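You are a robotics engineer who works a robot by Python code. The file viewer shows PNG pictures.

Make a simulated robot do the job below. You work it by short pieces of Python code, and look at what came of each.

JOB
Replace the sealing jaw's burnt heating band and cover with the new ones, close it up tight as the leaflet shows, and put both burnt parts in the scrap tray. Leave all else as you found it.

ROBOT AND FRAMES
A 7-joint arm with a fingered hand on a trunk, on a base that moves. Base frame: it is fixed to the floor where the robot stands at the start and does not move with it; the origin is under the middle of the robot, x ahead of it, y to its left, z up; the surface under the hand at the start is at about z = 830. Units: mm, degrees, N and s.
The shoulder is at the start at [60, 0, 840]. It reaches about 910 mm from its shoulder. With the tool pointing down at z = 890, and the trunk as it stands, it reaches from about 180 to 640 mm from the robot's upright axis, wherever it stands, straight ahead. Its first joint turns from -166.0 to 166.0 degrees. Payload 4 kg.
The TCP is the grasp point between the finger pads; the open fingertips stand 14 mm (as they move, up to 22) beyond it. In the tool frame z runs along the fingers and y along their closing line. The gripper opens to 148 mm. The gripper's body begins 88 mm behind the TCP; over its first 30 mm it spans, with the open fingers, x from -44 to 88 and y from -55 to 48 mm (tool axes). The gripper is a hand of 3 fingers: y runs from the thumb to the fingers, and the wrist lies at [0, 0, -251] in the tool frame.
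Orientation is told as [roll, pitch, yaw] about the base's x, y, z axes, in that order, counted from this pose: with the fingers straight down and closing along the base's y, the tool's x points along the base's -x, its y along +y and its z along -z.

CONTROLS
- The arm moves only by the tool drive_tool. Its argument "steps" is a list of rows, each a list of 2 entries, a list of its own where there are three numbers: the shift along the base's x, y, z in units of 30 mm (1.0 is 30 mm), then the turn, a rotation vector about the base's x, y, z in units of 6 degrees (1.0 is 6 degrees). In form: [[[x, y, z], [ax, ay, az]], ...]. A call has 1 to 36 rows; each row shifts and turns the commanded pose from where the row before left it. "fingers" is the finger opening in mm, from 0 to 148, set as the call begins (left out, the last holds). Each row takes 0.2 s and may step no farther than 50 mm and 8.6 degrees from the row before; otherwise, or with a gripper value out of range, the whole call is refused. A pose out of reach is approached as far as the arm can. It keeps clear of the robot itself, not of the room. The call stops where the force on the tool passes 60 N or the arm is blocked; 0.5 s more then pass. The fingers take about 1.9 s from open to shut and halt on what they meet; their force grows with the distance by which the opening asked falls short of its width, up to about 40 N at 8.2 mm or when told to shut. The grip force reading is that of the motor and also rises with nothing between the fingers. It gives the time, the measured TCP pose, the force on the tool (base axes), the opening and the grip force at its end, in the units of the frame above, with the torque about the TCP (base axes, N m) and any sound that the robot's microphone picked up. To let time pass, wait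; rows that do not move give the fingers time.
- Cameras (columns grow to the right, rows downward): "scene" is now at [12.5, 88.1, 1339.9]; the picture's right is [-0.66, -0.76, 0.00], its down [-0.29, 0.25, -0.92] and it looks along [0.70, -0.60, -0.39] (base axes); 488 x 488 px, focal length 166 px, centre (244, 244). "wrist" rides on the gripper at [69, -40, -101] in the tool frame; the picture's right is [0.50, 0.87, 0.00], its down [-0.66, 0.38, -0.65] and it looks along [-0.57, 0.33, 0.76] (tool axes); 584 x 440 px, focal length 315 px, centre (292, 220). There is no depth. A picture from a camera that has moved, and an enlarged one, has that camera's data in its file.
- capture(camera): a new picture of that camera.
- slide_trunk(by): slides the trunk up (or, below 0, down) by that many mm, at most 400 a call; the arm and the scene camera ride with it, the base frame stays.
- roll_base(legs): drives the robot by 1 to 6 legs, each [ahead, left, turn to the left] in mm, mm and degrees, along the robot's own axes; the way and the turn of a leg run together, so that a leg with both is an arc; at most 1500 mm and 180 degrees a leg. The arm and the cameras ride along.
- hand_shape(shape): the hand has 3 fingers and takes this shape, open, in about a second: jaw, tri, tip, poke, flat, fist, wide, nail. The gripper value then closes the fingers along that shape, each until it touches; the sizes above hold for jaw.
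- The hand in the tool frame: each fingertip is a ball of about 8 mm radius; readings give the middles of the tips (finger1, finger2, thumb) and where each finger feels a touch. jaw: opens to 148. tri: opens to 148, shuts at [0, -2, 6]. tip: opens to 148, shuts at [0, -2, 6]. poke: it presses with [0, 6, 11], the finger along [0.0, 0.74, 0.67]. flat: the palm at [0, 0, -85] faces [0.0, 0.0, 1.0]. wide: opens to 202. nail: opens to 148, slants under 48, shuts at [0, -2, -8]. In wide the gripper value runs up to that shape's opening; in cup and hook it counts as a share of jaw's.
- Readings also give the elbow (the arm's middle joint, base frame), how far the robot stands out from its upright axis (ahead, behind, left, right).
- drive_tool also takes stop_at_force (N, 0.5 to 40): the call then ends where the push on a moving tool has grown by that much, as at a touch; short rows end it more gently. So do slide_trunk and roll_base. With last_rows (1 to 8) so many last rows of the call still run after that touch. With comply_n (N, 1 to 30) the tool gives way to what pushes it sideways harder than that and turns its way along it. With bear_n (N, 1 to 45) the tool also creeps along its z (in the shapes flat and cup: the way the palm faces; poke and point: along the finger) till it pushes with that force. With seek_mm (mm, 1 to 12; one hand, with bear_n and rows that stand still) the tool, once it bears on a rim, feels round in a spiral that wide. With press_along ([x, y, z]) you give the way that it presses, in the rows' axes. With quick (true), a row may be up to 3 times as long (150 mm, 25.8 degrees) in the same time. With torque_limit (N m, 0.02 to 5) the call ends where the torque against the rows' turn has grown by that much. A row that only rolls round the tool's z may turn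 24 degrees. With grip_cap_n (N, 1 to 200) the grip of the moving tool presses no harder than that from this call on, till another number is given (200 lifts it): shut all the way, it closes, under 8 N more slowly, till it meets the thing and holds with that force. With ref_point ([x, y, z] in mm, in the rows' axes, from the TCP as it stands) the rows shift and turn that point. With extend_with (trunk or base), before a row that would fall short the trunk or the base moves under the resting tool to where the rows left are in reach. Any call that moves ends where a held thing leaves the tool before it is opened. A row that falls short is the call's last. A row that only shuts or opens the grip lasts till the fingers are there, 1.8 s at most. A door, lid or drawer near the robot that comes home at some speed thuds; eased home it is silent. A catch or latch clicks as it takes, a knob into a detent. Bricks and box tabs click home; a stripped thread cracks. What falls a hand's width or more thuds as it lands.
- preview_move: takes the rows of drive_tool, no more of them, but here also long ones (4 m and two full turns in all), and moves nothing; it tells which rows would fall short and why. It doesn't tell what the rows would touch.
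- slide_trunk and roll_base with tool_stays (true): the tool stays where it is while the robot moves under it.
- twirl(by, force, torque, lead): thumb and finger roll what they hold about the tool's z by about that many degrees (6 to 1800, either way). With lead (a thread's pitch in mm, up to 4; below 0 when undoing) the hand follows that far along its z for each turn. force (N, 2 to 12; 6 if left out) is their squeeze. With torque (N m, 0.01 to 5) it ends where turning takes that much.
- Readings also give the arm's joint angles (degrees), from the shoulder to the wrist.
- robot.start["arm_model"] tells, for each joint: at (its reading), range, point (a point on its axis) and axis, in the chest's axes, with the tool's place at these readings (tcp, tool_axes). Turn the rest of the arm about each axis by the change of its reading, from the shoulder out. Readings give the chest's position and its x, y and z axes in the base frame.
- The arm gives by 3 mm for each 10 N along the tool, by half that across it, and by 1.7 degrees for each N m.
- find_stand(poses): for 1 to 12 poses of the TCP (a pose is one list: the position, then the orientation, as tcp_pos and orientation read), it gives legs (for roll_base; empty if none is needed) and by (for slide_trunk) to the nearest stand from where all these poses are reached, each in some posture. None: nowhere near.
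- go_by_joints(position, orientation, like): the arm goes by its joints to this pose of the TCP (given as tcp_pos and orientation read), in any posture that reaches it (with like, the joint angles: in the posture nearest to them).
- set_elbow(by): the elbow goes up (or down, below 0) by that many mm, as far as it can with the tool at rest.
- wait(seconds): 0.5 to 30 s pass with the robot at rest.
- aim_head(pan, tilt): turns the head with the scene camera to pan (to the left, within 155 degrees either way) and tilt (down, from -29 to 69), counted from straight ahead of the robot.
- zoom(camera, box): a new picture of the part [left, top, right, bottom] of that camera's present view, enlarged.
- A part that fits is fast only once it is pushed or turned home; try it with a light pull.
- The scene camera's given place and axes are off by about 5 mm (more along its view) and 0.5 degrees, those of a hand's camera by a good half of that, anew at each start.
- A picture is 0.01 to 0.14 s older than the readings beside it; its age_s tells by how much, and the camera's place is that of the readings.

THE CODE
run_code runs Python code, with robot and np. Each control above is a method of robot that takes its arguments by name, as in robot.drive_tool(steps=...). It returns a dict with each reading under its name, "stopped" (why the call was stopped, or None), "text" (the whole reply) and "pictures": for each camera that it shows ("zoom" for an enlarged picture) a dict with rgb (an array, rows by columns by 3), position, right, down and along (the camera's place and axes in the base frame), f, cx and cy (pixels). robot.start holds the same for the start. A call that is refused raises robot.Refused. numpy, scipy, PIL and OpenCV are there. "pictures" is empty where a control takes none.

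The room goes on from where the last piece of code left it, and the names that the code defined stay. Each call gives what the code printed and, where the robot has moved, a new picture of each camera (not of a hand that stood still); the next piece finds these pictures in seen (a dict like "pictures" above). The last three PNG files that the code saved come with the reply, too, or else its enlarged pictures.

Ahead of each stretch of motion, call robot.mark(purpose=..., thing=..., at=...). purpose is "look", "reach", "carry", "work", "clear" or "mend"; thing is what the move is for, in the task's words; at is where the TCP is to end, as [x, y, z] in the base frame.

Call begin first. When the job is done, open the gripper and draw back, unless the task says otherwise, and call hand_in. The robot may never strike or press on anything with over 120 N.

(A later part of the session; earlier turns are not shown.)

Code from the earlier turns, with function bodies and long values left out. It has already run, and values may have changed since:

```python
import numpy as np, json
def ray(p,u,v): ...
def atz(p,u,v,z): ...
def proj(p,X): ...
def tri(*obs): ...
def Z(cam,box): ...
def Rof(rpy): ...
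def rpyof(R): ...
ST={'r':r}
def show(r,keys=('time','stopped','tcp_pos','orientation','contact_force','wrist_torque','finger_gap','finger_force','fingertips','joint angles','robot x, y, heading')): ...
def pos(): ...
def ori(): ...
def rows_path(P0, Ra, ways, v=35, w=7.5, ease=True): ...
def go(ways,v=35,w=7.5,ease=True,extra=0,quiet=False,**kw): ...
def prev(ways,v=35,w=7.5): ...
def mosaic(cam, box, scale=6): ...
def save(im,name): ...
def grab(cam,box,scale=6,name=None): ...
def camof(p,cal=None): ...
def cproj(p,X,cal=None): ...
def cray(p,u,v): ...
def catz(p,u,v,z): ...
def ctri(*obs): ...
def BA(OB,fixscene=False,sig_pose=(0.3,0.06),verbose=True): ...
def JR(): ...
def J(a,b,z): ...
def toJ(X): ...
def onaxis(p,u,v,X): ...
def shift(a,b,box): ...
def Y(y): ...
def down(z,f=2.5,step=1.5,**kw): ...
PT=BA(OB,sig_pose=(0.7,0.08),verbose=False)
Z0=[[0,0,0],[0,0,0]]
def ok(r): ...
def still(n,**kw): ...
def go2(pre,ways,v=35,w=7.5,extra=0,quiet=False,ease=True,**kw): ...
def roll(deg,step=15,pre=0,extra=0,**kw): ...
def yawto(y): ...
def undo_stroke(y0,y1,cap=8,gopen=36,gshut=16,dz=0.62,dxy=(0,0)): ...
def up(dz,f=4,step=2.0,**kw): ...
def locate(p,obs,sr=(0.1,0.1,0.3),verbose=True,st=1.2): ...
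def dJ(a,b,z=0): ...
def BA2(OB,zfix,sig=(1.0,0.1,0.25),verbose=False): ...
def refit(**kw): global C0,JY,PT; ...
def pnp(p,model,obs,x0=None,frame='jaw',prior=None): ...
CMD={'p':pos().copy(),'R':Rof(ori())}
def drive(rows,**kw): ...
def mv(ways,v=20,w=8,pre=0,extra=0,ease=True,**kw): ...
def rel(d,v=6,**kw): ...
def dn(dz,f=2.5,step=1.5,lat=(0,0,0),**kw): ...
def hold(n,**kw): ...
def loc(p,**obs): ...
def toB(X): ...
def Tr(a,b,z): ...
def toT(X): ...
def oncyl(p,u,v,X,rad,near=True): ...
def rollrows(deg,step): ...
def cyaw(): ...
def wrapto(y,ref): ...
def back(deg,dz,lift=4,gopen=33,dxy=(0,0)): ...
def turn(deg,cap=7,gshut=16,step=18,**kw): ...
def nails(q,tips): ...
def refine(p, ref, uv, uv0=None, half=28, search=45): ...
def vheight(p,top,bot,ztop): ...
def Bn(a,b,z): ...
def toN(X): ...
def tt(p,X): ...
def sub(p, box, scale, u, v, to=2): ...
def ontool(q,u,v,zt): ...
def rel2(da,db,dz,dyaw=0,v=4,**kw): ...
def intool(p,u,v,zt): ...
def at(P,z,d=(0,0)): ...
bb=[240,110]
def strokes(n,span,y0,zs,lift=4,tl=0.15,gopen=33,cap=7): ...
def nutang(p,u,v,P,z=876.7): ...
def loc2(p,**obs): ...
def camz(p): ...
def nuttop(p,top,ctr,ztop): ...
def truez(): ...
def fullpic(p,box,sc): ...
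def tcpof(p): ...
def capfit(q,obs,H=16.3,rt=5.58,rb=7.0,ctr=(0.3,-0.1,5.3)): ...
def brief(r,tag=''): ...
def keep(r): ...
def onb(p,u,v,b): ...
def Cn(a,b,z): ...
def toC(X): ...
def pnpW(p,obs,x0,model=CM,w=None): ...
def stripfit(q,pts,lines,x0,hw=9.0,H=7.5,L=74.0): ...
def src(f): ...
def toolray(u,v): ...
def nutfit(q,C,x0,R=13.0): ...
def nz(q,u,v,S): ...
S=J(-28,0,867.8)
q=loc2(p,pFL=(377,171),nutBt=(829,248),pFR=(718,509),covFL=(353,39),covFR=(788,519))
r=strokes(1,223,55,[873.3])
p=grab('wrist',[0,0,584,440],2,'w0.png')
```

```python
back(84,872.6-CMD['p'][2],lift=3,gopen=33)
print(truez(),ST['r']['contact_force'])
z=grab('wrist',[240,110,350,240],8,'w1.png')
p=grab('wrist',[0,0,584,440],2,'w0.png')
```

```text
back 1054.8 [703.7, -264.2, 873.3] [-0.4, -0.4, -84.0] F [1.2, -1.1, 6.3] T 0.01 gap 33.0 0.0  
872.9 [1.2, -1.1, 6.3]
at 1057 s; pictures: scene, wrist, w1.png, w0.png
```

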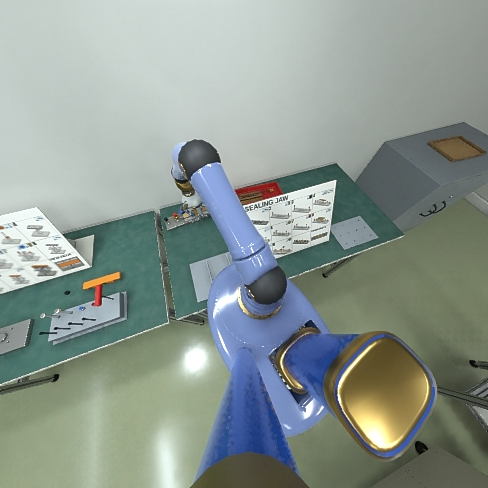

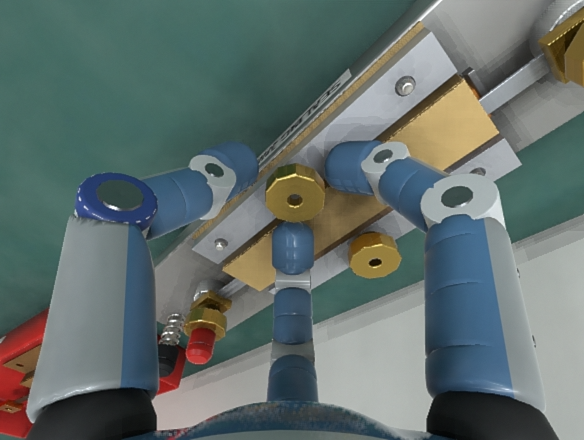

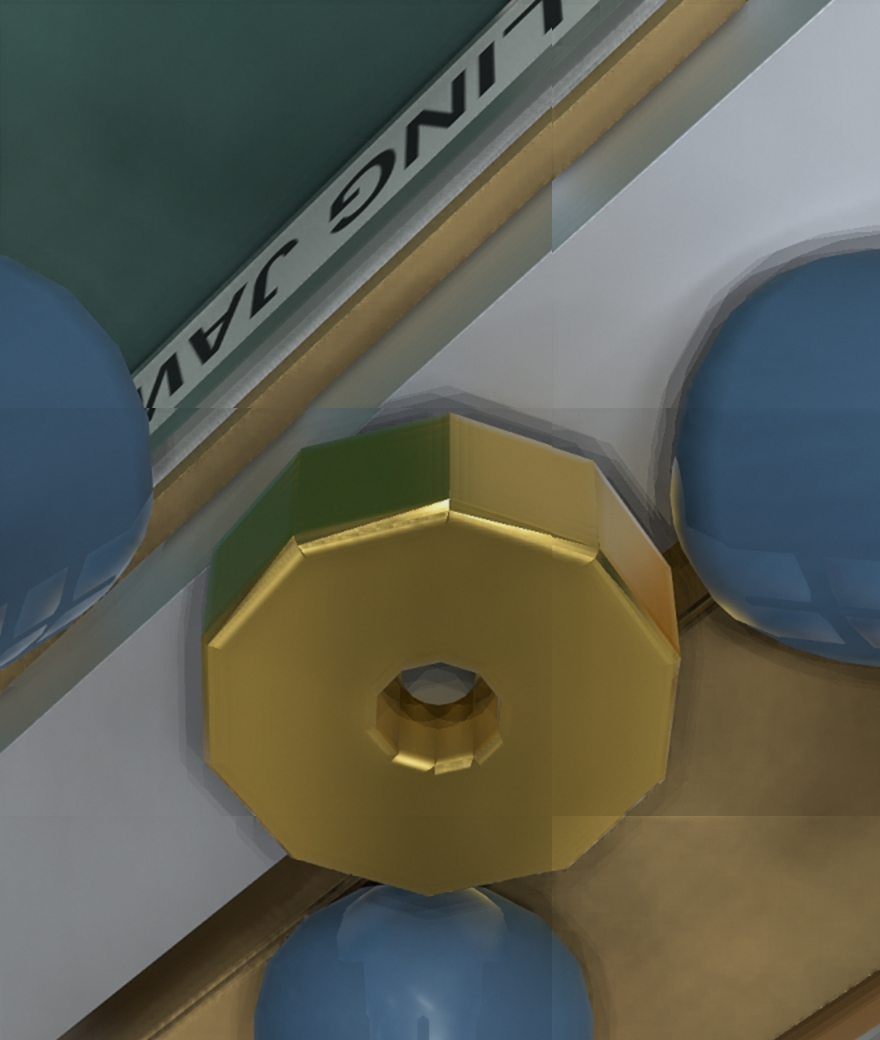

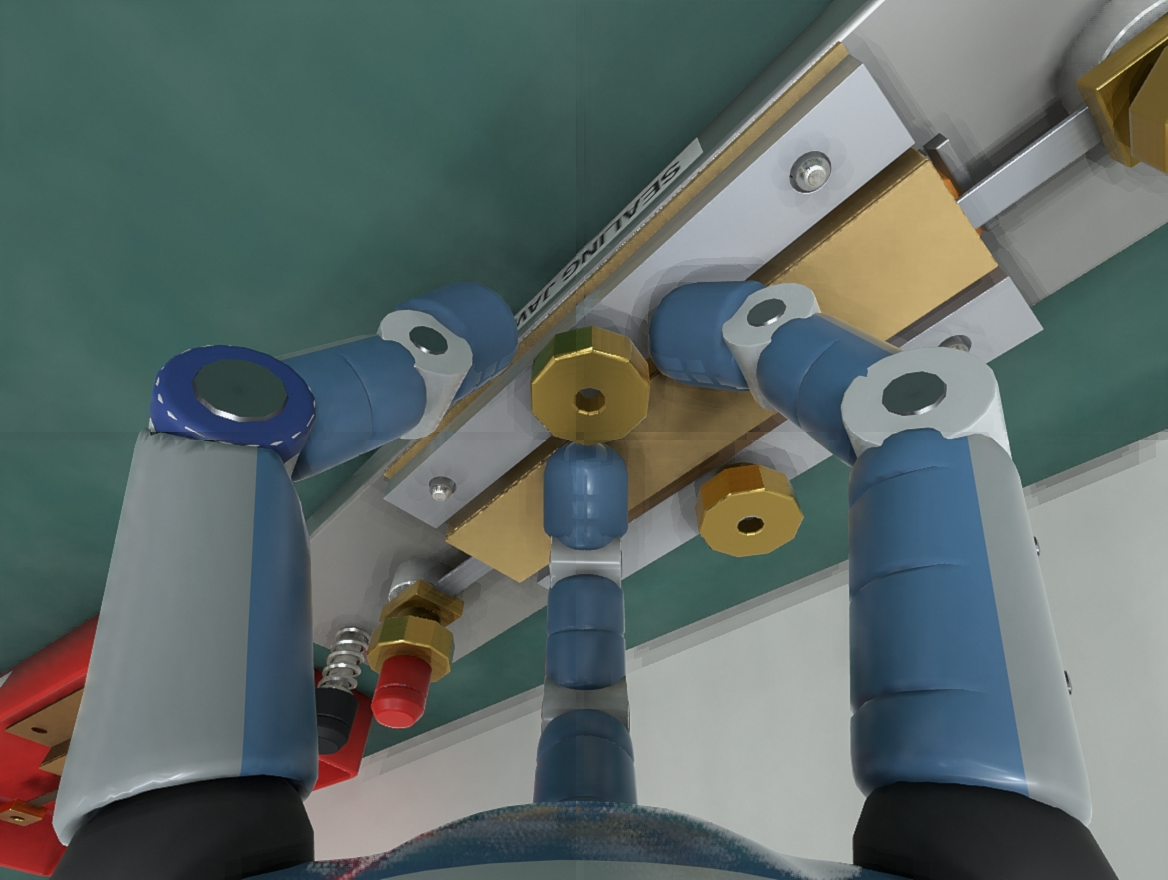

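```python
q=loc2(p,pFL=(814,178),pFR=(438,492),nutBt=(750,525),capRt=(397,715))
nz(q,438,711,PT['studF'])
print(nuttop(q,sub(0,bb,8,439,673),sub(0,bb,8,438,711),867.8))
for uv in [(447,541),(521,582),(996,267),(926,157)]: print(toJ(catz(q,*uv,857.8)))
print(ST['r']['touch'],ST['r']['fingertips'])
```

```text
res [[-0.1, -0.3], [1.8, 1.0], [-0.6, -0.8], [-1.2, 0.5]] tcp(jaw) [-28.1  -0.7 873.2] rpy [ -0.4  -0.4 -83.9] true-cmd [ 0.  -0.8  0.6]
nut top z 870.47, off axis 0.13
871.16
[-14.1 -74.6 857.8]
[ 14.2 -74.5 857.8]
[ 14.   73.8 857.8]
[-16.   74.  857.8]
Traceback (most recent call last):
  File "code261", line 5, in <module>
    print(ST['r']['touch'],ST['r']['fingertips'])
          ~~~~~~~^^^^^^^^^
KeyError: 'touch'
at 1057 s; pictures: none, as the robot has not moved
```

```python
r=keep(robot.wait(seconds=0.5));print(r['text'])
print(truez())
```

```text
time: 1059.0
tcp_pos: [704.0, -263.5, 872.6]
orientation: [-0.5, -0.5, -84.3]
contact_force: [1.5, -1.9, 3.7]
mean force: [0.84, -1.04, 5.62]
wrist_torque: [-0.09, -0.01, -0.01]
finger_gap: 32.9
finger_force: 0.0
shape: tip
fingertips: [[20.7, 11.8, 6.8], [-20.8, 12.3, 5.4], [0.5, -25.0, 6.1]]
touch: [-, [-20.3, 11.9, 13.2], -]
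joint angles: [0.3, 50.6, 0.3, 83.4, -1.0, 46.4, -5.1]
elbow: [446.2, -261.2, 1323.4]
trunk travel left (down, up): [-572.0, 18.0]
robot x, y, heading: [102.9, -263.3, 0.1]
stands out: [650.0, 349.0, 323.0, 321.0]
chest position: [104.4, -261.1, 1136.6]
chest axes: [[1.0, 0.0001, 0.0002], [-0.0001, 1.0, 0.0], [-0.0002, 0.0, 1.0]]
head pan, tilt: [-35.0, 61.9]
872.5
at 1059 s; pictures: scene, wrist, 2898_zoom.png
```

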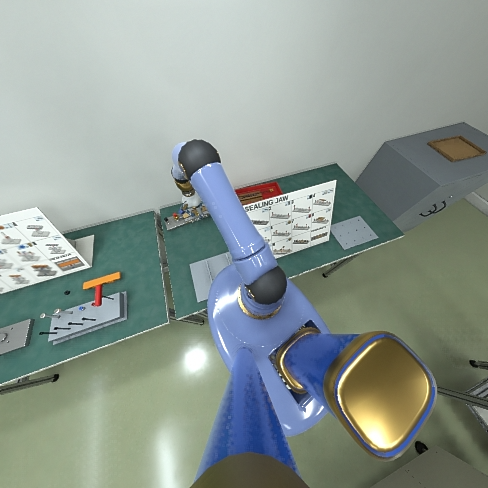

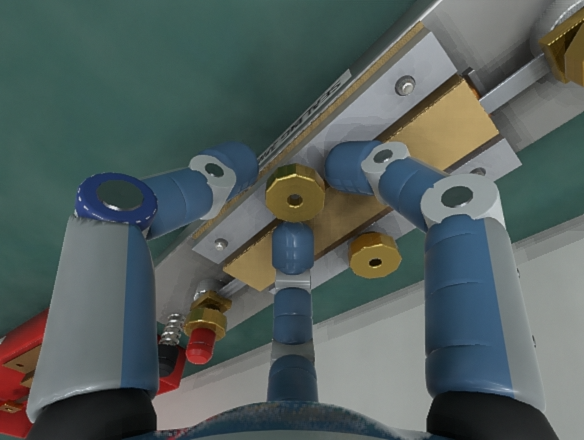

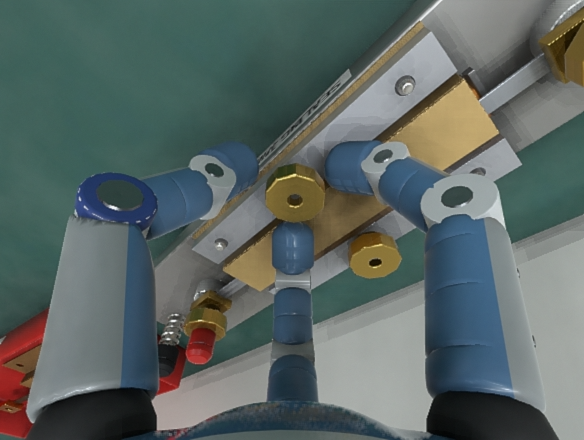

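```python
r=drive([Z0,[[0,0,-0.5/30],[0,0,0]],Z0,Z0]+rollrows(-70,5),fingers=14,grip_cap_n=16,torque_limit=0.26);show(r)
print(truez())
z=grab('wrist',[240,110,350,240],8,'w1.png')
```

```text
time: 1067.0
tcp_pos: [700.7, -264.8, 871.5]
orientation: [-1.0, -0.3, -154.0]
contact_force: [-8.6, 0.7, 1.4]
wrist_torque: [0.21, -0.33, 0.13]
finger_gap: 18.0
finger_force: 16.0
fingertips: [[16.2, 5.8, 5.0], [-10.3, 4.3, 2.5], [0.1, -13.8, 5.2]]
touch: [[14.0, 6.0, 5.0], [-8.4, 2.6, 3.5], [0.9, -11.8, 5.2]]
joint angles: [-9.0, 51.6, -15.0, 83.6, 16.8, 47.8, 51.9]
joints allow a turn about the tool's z of: [140.0, -270.0]
robot x, y, heading: [102.9, -263.3, 0.1]
873.9
at 1067 s; pictures: scene, wrist, w1.png
```

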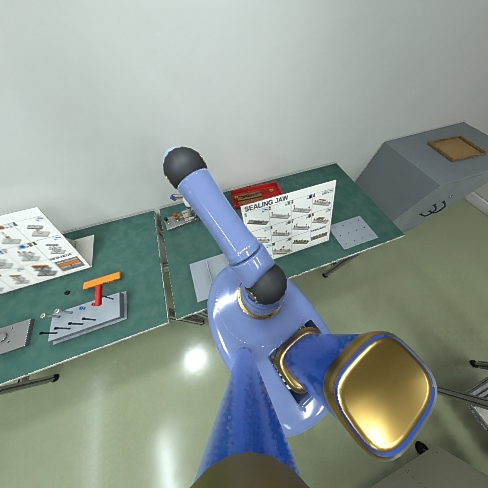

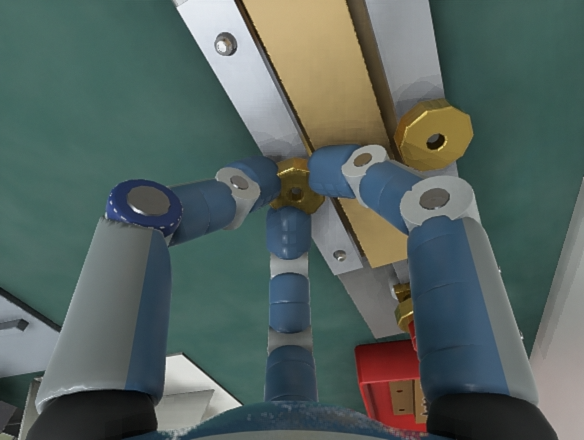

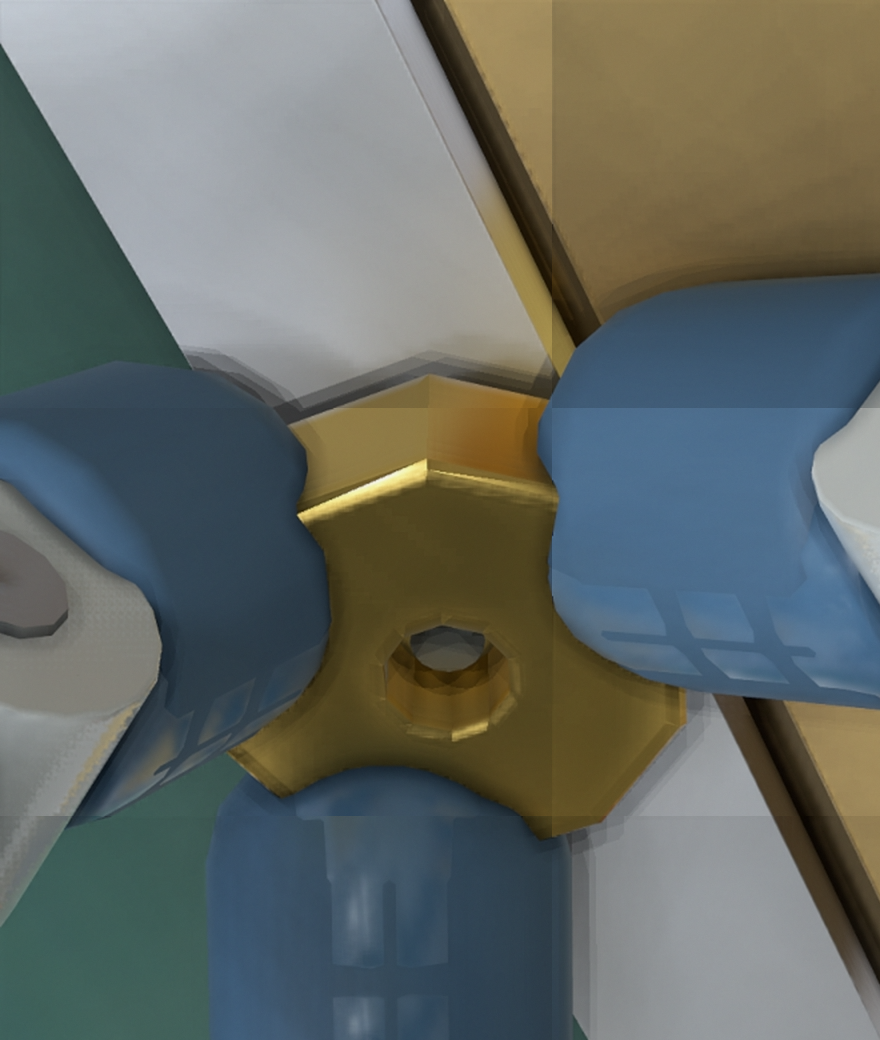

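```python
robot.mark(purpose='mend',thing='front thumb nut',at=[float(S[0]),float(S[1]),871.5])
print(toJ(CMD['p']),cyaw())
back(62,872.6-CMD['p'][2],lift=2,gopen=29)
print(truez(),ST['r']['contact_force'],ST['r'].get('touch'),ST['r']['fingertips'])
z=grab('wrist',[240,110,350,240],8,'w1.png')
p=grab('wrist',[0,0,584,440],2,'w0.png')
```

```text
[-28.1   0.1 872.1] -153.99999999999997
back 1070.2 [703.9, -262.4, 873.6] [-0.2, 0.0, -92.1] F [0.3, 2.2, 6.7] T 0.04 gap 30.1 0.0  
873.3 [0.3, 2.2, 6.7] None [[20.4, 11.3, 6.3], [-19.6, 10.6, 4.6], [0.3, -22.9, 5.7]]
at 1072 s; pictures: scene, wrist, w1.png, w0.png
```

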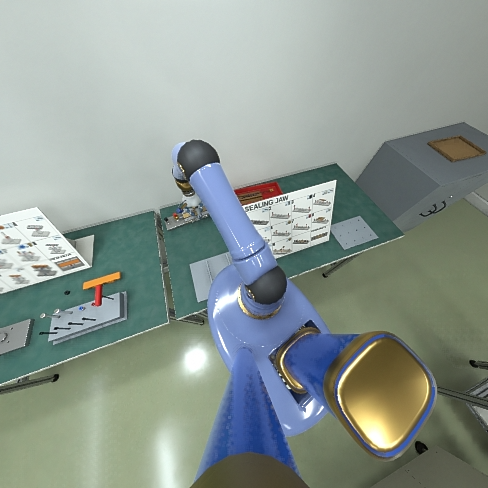

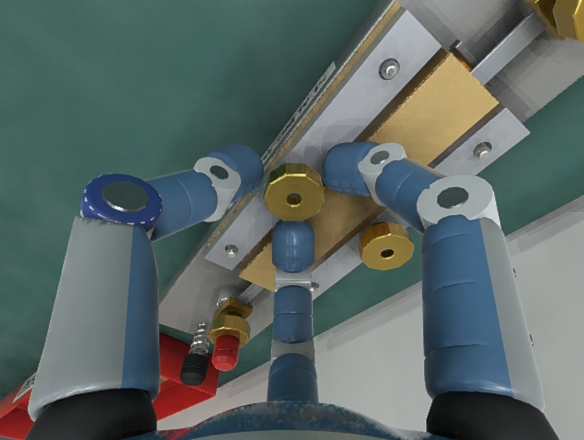

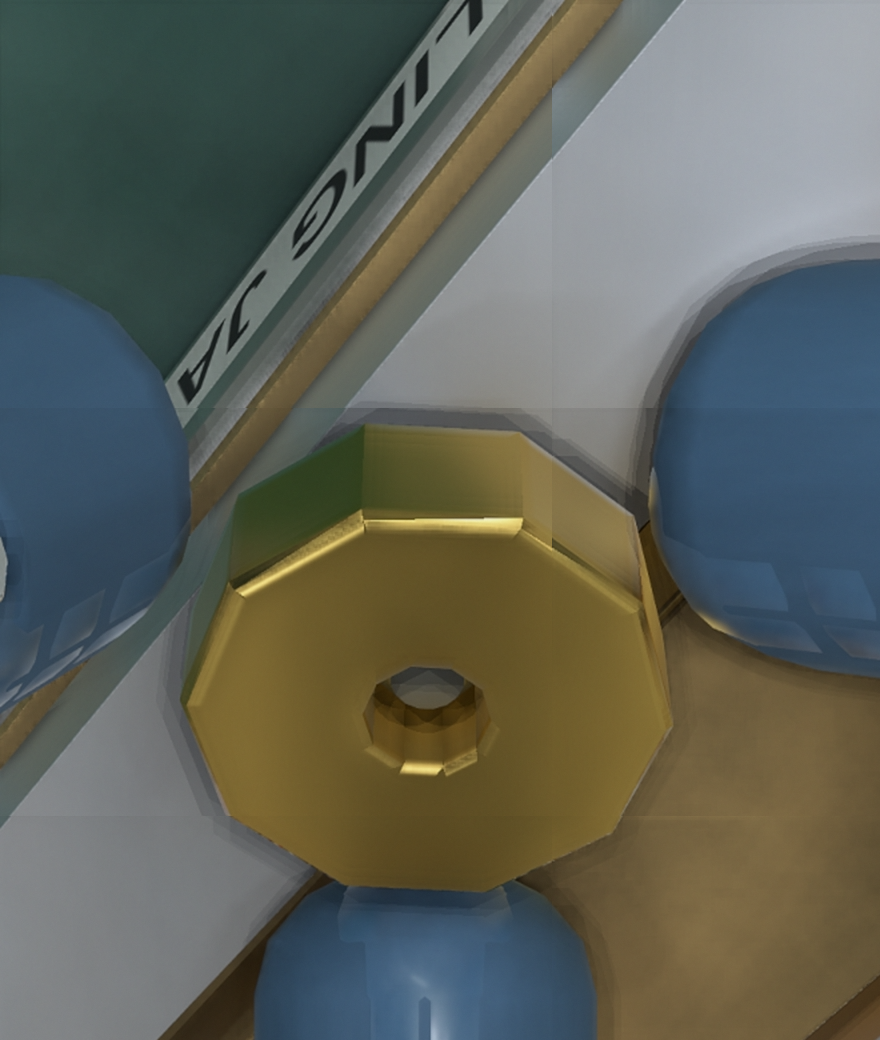

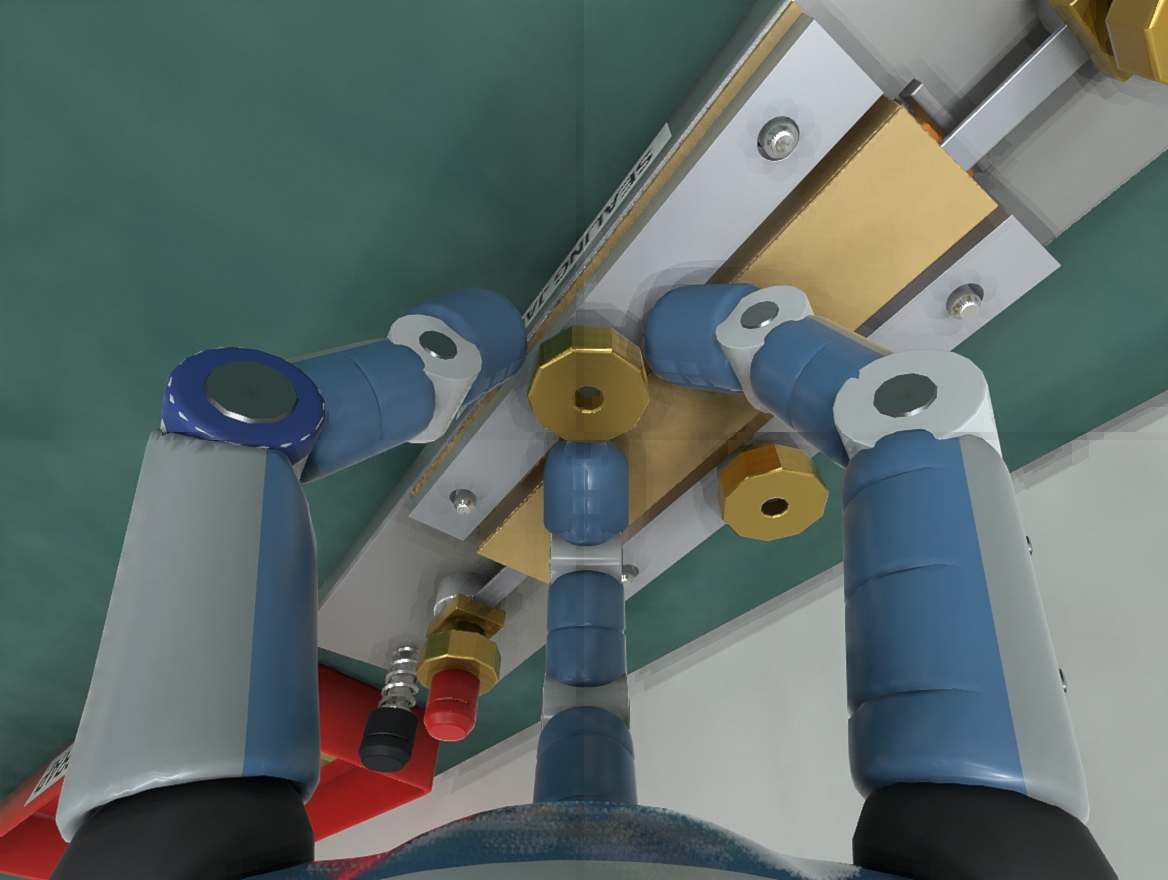

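```python
r=drive([[list(dJ(-0.5,0,-0.3)/30),[0,0,-2/6]]]+[Z0]*5,fingers=14,grip_cap_n=3);show(r)
print(truez())
z=grab('wrist',[240,110,350,240],8,'w1.png')
p=grab('wrist',[0,0,584,440],2,'w0.png')
```

```text
time: 1075.4
tcp_pos: [702.2, -264.4, 870.8]
orientation: [-0.7, 0.0, -94.1]
contact_force: [0.3, 0.8, -0.1]
mean force: [0.95, -0.09, 4.28]
wrist_torque: [0.04, -0.03, -0.01]
finger_gap: 19.5
finger_force: 2.4
fingertips: [[15.6, 9.0, 5.8], [-14.0, 7.8, 5.2], [-0.6, -15.0, 4.8]]
touch: [[11.8, 7.0, 5.5], [-10.2, 6.6, 5.1], [0.2, -11.7, 4.8]]
joint angles: [-0.6, 50.8, -1.5, 83.3, 1.7, 46.6, 2.6]
joints allow a turn about the tool's z of: [200.0, -210.0]
robot x, y, heading: [102.9, -263.3, 0.1]
871.6
at 1075 s; pictures: scene, wrist, w1.png, w0.png
```

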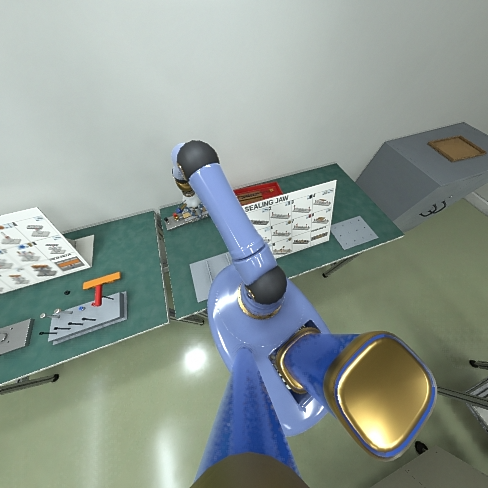

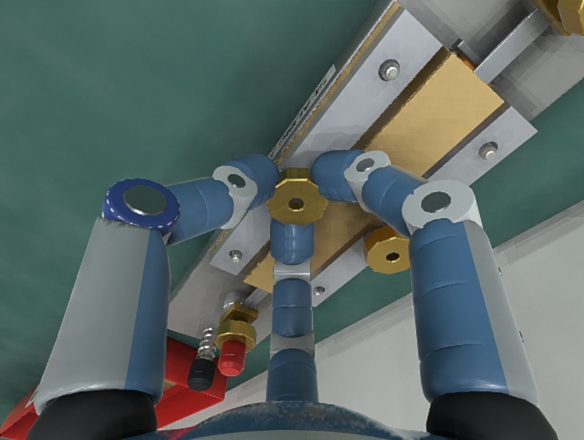

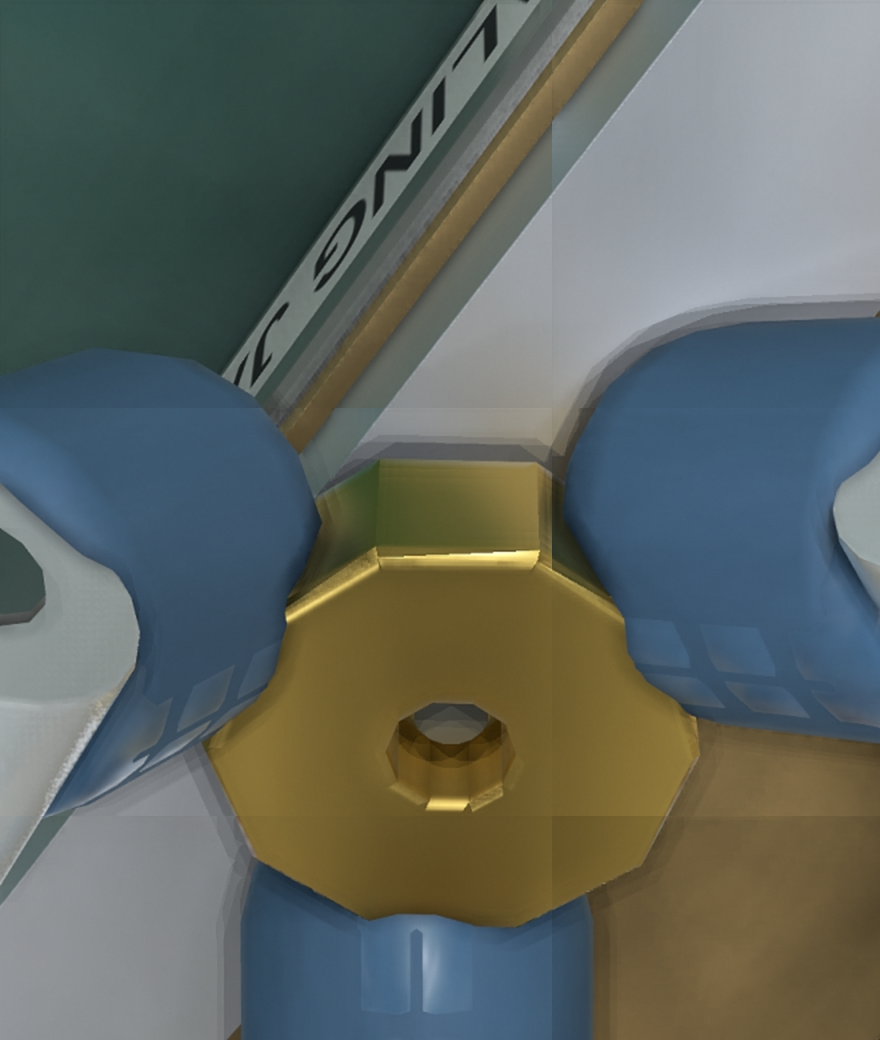

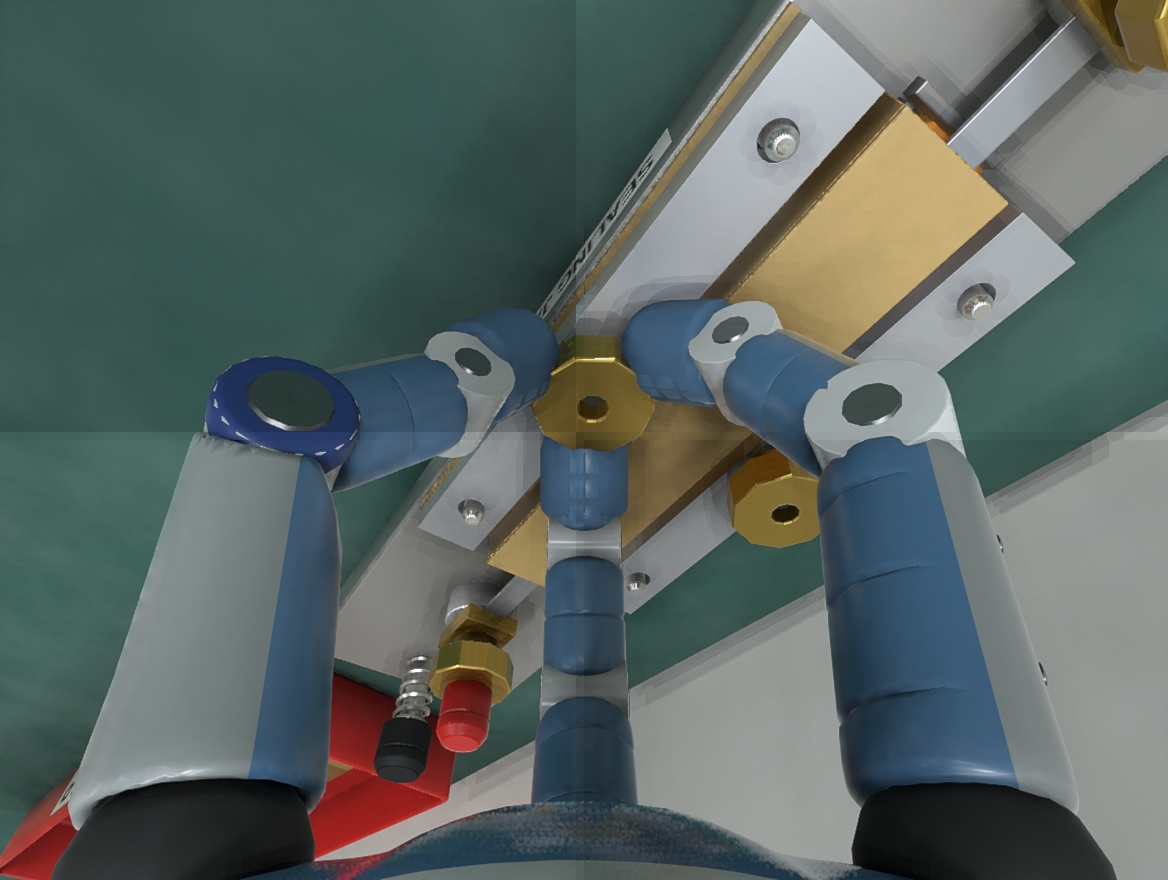

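```python
robot.mark(purpose='work',thing='front thumb nut',at=[float(S[0]),float(S[1]),871.5])
r=drive([Z0]*2+rollrows(-36,4),grip_cap_n=16,torque_limit=0.26);show(r)
print(truez())
z=grab('wrist',[240,110,350,240],8,'w1.png')
```

```text
time: 1079.5
tcp_pos: [700.3, -267.7, 872.9]
orientation: [-0.8, 0.0, -130.1]
contact_force: [-3.8, -4.4, 2.8]
wrist_torque: [-0.11, 0.04, 0.09]
finger_gap: 18.0
finger_force: 15.8
fingertips: [[18.8, 5.9, 5.8], [-9.0, 5.1, 1.5], [0.2, -13.4, 3.3]]
touch: [[15.4, 5.5, 5.5], [-6.1, 5.1, 3.2], [1.1, -11.2, 3.9]]
joint angles: [-5.5, 50.8, -9.6, 83.9, 10.8, 46.9, 32.1]
joints allow a turn about the tool's z of: [170.0, -250.0]
robot x, y, heading: [102.9, -263.3, 0.1]
873.8
at 1079 s; pictures: scene, wrist, w1.png
```

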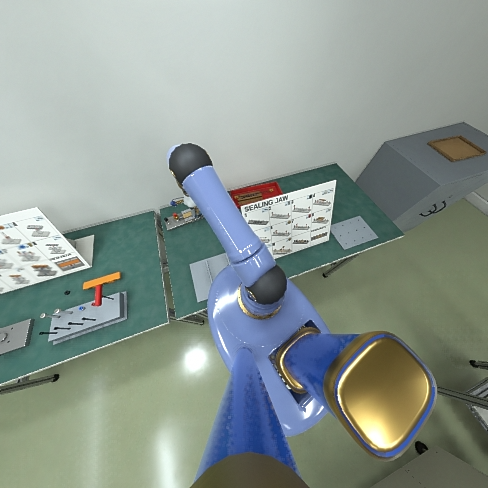

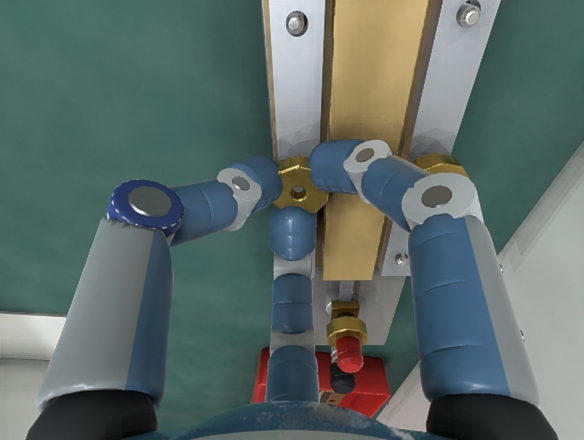

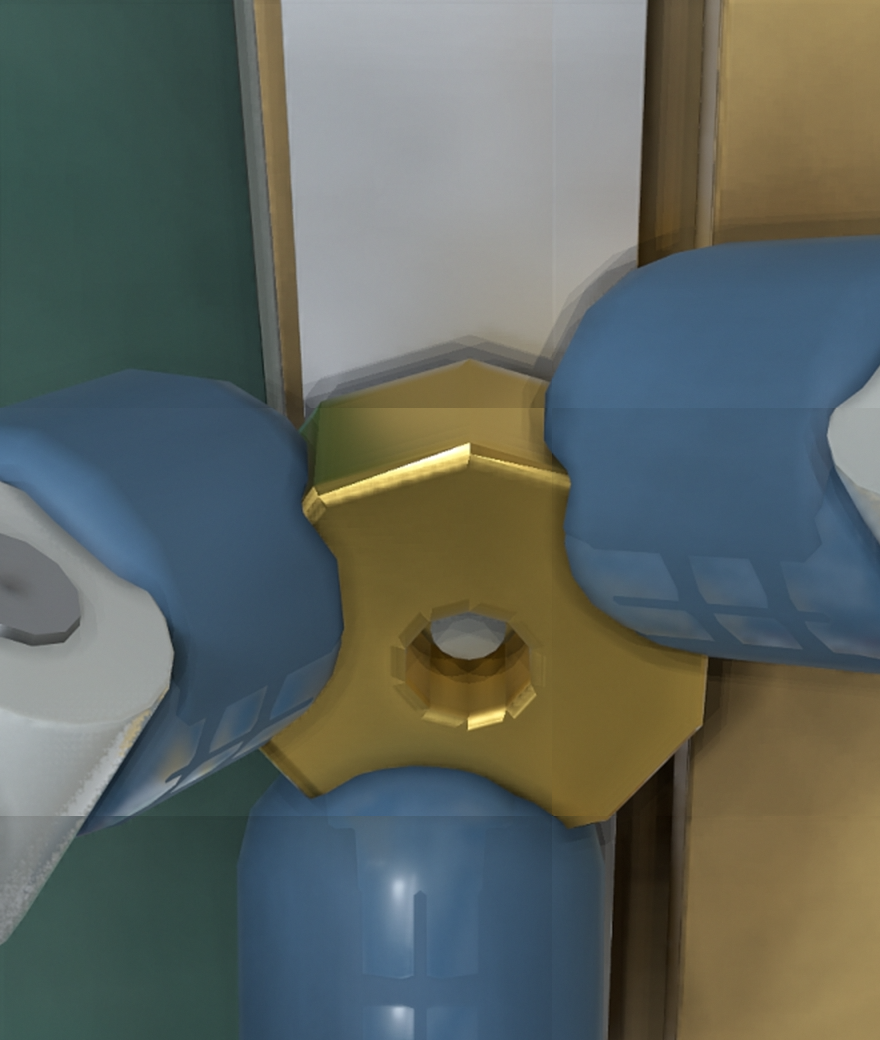

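```python
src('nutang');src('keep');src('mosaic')
import glob,os
print(os.getcwd(),len(glob.glob('*.png')))
p=grab('wrist',[0,0,584,440],2,'w0.png')
```

```text
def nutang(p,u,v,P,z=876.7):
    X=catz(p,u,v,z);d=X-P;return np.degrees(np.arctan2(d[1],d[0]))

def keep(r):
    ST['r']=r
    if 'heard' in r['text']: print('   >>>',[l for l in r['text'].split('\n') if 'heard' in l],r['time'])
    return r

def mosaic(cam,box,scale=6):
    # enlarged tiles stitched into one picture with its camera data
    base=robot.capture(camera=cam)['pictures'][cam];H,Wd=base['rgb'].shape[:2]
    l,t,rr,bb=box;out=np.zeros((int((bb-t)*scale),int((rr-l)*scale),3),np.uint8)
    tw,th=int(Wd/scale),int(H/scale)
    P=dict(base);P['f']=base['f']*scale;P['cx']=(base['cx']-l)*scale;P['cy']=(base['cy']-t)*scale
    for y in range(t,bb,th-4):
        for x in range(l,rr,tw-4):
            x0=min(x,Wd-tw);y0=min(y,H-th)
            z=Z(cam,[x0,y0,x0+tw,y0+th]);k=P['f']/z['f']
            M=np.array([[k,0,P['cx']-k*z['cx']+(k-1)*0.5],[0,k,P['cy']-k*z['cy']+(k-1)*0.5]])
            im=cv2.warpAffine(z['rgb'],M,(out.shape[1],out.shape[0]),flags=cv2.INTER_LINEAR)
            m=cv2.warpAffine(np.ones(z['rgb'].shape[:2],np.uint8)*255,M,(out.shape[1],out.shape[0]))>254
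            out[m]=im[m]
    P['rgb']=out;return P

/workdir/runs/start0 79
at 1079 s; pictures: w0.png
```

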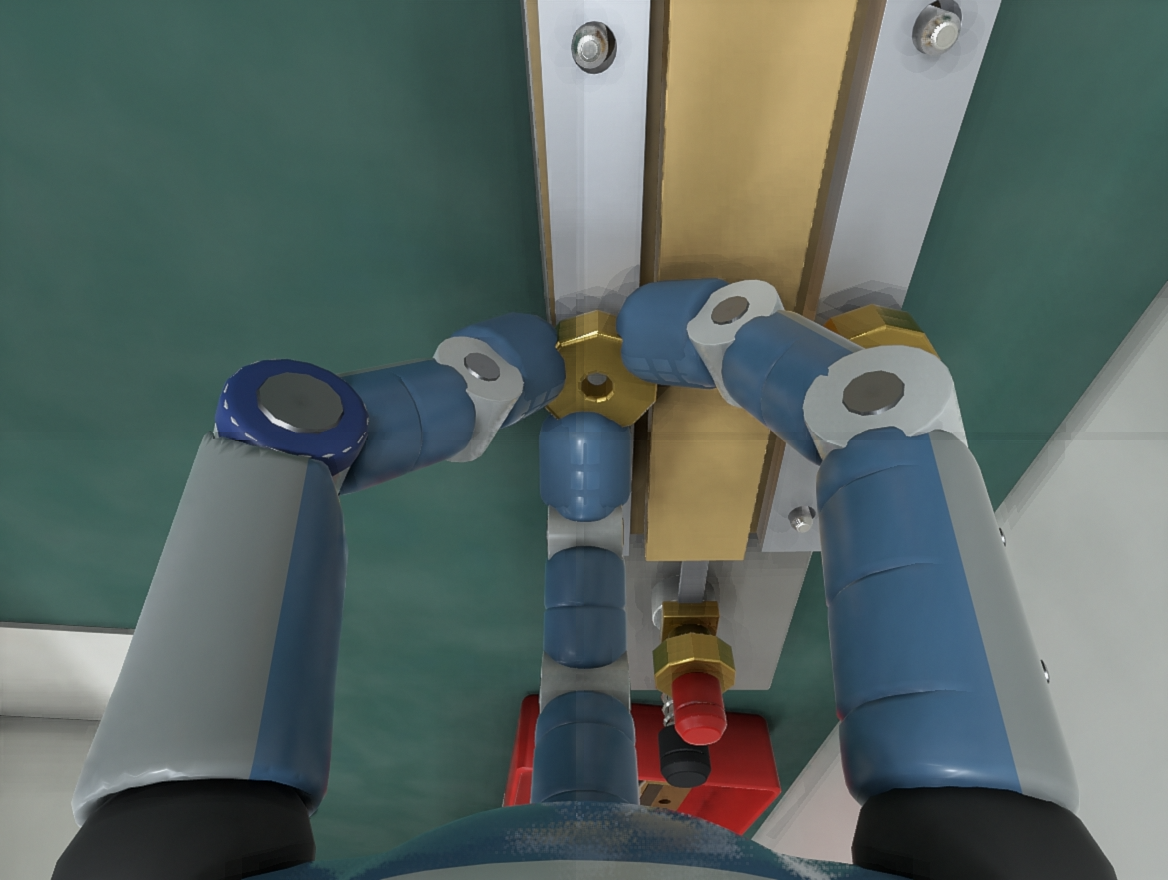

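```python
q=loc2(p,pFL=(590,48),pBL=(941,35),pBR=(802,522),capRt=(701,733),blkRt=(686,777))
nz(q,467,665,PT['studF'])
print(nuttop(q,sub(0,bb,8,469,628),sub(0,bb,8,467,665),867.8))
for t in ST['r']['fingertips']: print(toJ(q['TCP']+q['R']@np.array(t)))
for t in ST['r']['touch']: print('touch',toJ(q['TCP']+q['R']@np.array(t)))
print(toJ(CMD['p']))
for uv in [(646,560),(744,561)]: print(toJ(catz(q,*uv,857.8)))
```

```text
res [[-1.1, 0.1], [1.0, 0.1], [0.3, 2.4], [0.0, -0.9], [-0.0, -2.1]] tcp(jaw) [-30.8  -4.1 873.2] rpy [  -0.8    0.1 -130.1] true-cmd [-2.2 -4.2  0.9]
nut top z 871.97, off axis 0.20
871.15
[-15.9   8.8 867.4]
[-31.2 -14.4 871.6]
[-42.1   3.2 870.1]
touch [-18.    6.2 867.7]
touch [-29.7 -11.9 869.9]
touch [-39.7   2.8 869.5]
[-28.6   0.1 872.3]
[-14.8 -74.8 857.8]
[ 14.5 -75.7 857.8]
at 1079 s; pictures: none, as the robot has not moved
```

```python
robot.mark(purpose='mend',thing='front thumb nut',at=[float(S[0]),float(S[1]),871.5])
d=J(-28.2,0.3,0)-CMD['p']
rows=[Z0,[[d[0]/30,d[1]/30,2/30],[0,0,0]]]+rollrows(50,22)+[[[0,0,-2/30],[0,0,0]]]
r=drive(rows,fingers=29);brief(r,'back')
r=hold(6,fingers=14,grip_cap_n=3)
print(truez())
z0=grab('wrist',[255,150,335,240],6)
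r=drive([Z0]+rollrows(-12,4),grip_cap_n=13,torque_limit=0.26);show(r)
print(truez())
z1=grab('wrist',[255,150,335,240],6)
save(np.hstack([z0['rgb'],z1['rgb']]),'w1.png')
```

```text
back 1082.3 [703.3, -264.3, 872.1] [-0.3, -0.2, -80.1] F [1.3, -0.7, 3.8] T 0.0 gap 29.6 0.0  
time: 1084.3
tcp_pos: [703.3, -265.5, 871.1]
orientation: [-0.6, -0.2, -80.1]
contact_force: [-0.1, -1.9, 0.7]
mean force: [0.52, -2.49, 5.04]
wrist_torque: [0.35, 0.08, 0.07]
finger_gap: 18.4
finger_force: 2.9
fingertips: [[14.4, 9.2, 5.4], [-12.6, 6.8, 4.8], [0.1, -15.4, 4.5]]
touch: [[11.8, 7.4, 5.9], -, [0.9, -11.5, 5.2]]
joint angles: [1.3, 50.8, 1.6, 83.2, -2.1, 46.6, -8.7]
joints allow a turn about the tool's z of: [220.0, -200.0]
robot x, y, heading: [102.9, -263.4, 0.1]
872.4
time: 1085.7
tcp_pos: [702.8, -266.0, 870.6]
orientation: [-0.8, -0.3, -91.8]
contact_force: [-0.2, -5.3, 1.5]
wrist_torque: [0.02, 0.02, 0.19]
finger_gap: 17.0
finger_force: 12.9
fingertips: [[15.8, 6.5, 5.7], [-10.0, 7.4, 4.0], [-0.4, -12.7, 5.6]]
touch: [[14.6, 6.0, 5.4], [-8.0, 5.8, 4.8], [1.3, -10.9, 4.1]]
joint angles: [-0.5, 50.9, -1.2, 83.1, 0.9, 46.7, 0.9]
joints allow a turn about the tool's z of: [200.0, -210.0]
robot x, y, heading: [102.9, -263.4, 0.1]
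871.0
at 1086 s; pictures: scene, wrist, w1.png
```

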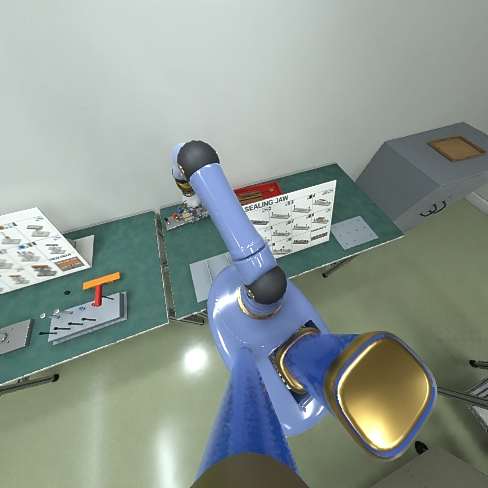

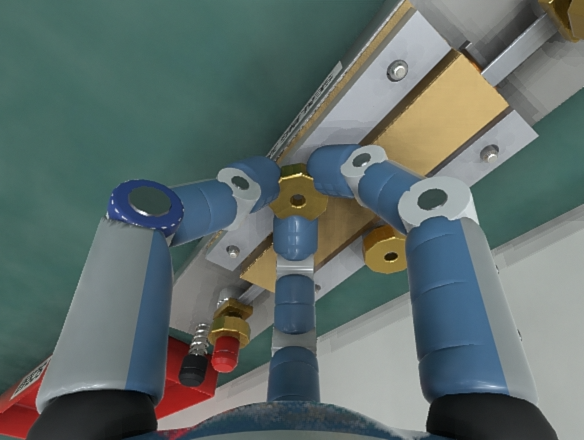

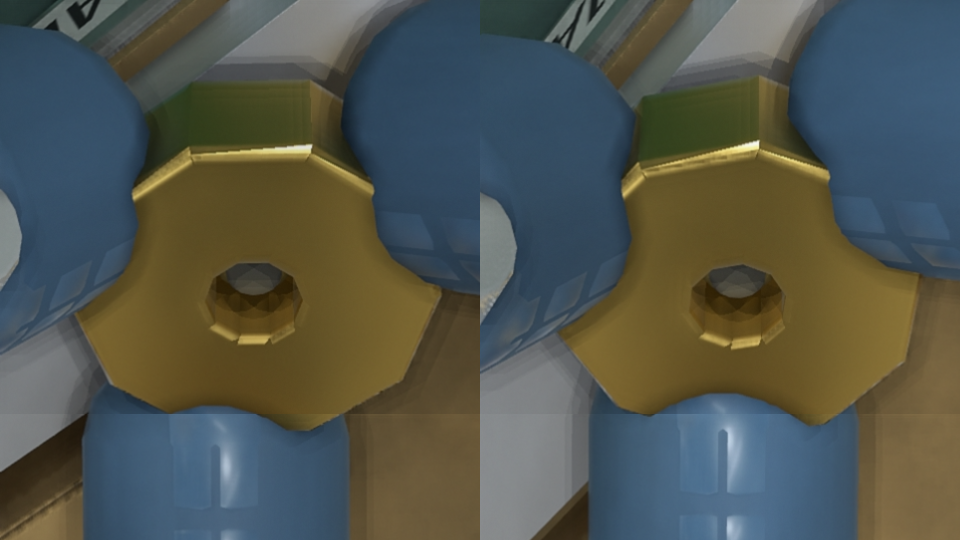

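```python
robot.mark(purpose='work',thing='front thumb nut',at=[float(S[0]),float(S[1]),871.5])
r=drive(rollrows(-14,3.5),grip_cap_n=17,torque_limit=0.1);show(r)
print(truez())
z2=grab('wrist',[255,150,335,240],6)
save(np.hstack([z1['rgb'],z2['rgb']]),'w1.png')
```

```text
time: 1087.2
tcp_pos: [702.6, -264.2, 870.6]
orientation: [-0.6, -0.1, -106.1]
contact_force: [-2.0, 2.5, 0.7]
wrist_torque: [-0.03, 0.04, 0.27]
finger_gap: 17.5
finger_force: 16.0
fingertips: [[13.9, 3.7, 5.4], [-11.2, 7.5, 4.2], [-0.4, -14.2, 5.5]]
touch: [[12.0, 3.5, 4.4], [-10.3, 6.5, 4.2], [0.1, -12.0, 4.9]]
joint angles: [-2.5, 50.9, -4.2, 83.2, 4.6, 46.7, 12.6]
joints allow a turn about the tool's z of: [190.0, -220.0]
robot x, y, heading: [102.9, -263.3, 0.1]
870.9
at 1087 s; pictures: scene, wrist, w1.png
```

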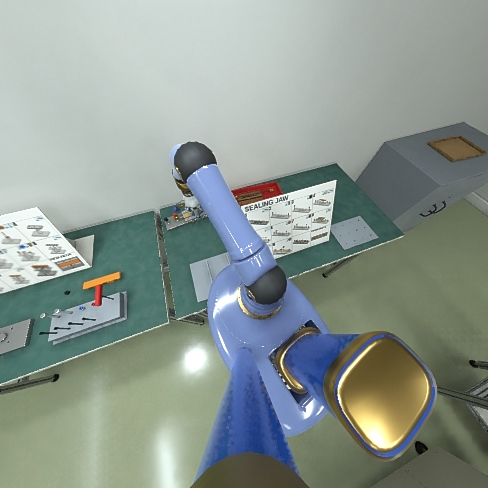

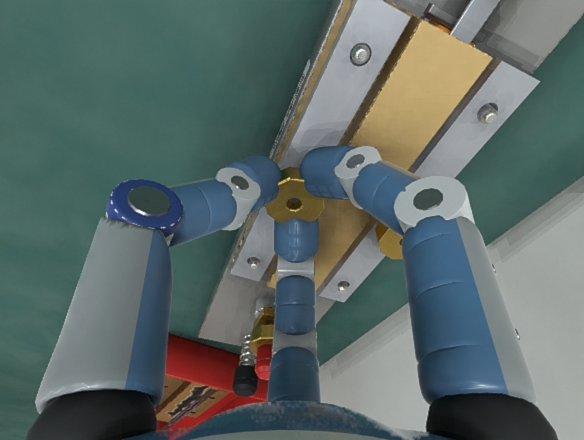

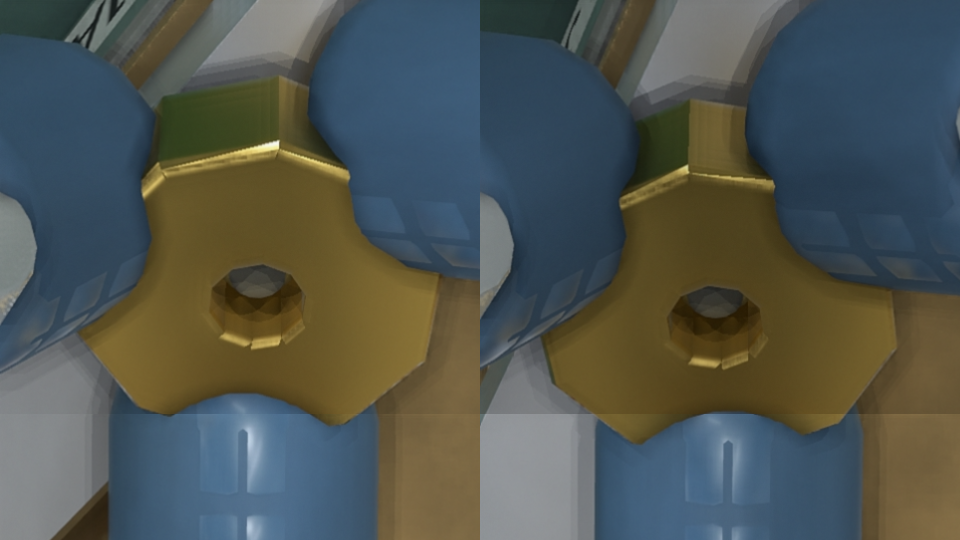

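```python
E=J(-120,30,985)
robot.mark(purpose='clear',thing='front thumb nut',at=[float(v) for v in E])
r=mv([(at(CMD['p'],890),Y(-104)),(J(-36,3,912),Y(-102))],v=16,pre=2,fingers=42,grip_cap_n=7)
r=mv([(J(-70,15,955),Y(-99)),(E,Y(-98))],v=26,fingers=130)
p=grab('wrist',[0,0,584,440],2,'w0.png')
s=grab('scene',[155,180,235,240],14,'s0.png')
l=grab('scene',[232,175,342,265],10,'s1.png')
```

```text
1089.8 [695.5, -261.5, 911.4] [-0.6, 0.0, -102.3] F [0.5, 0.5, 0.3] T 0.01 gap 42.6 0.0  
 1091.6 [618.2, -220.3, 983.0] [-0.4, -0.1, -98.1] F [0.2, 0.0, -0.4] T -0.01 gap 128.1 0.1
at 1092 s; pictures: scene, wrist, w0.png, s0.png, s1.png
```

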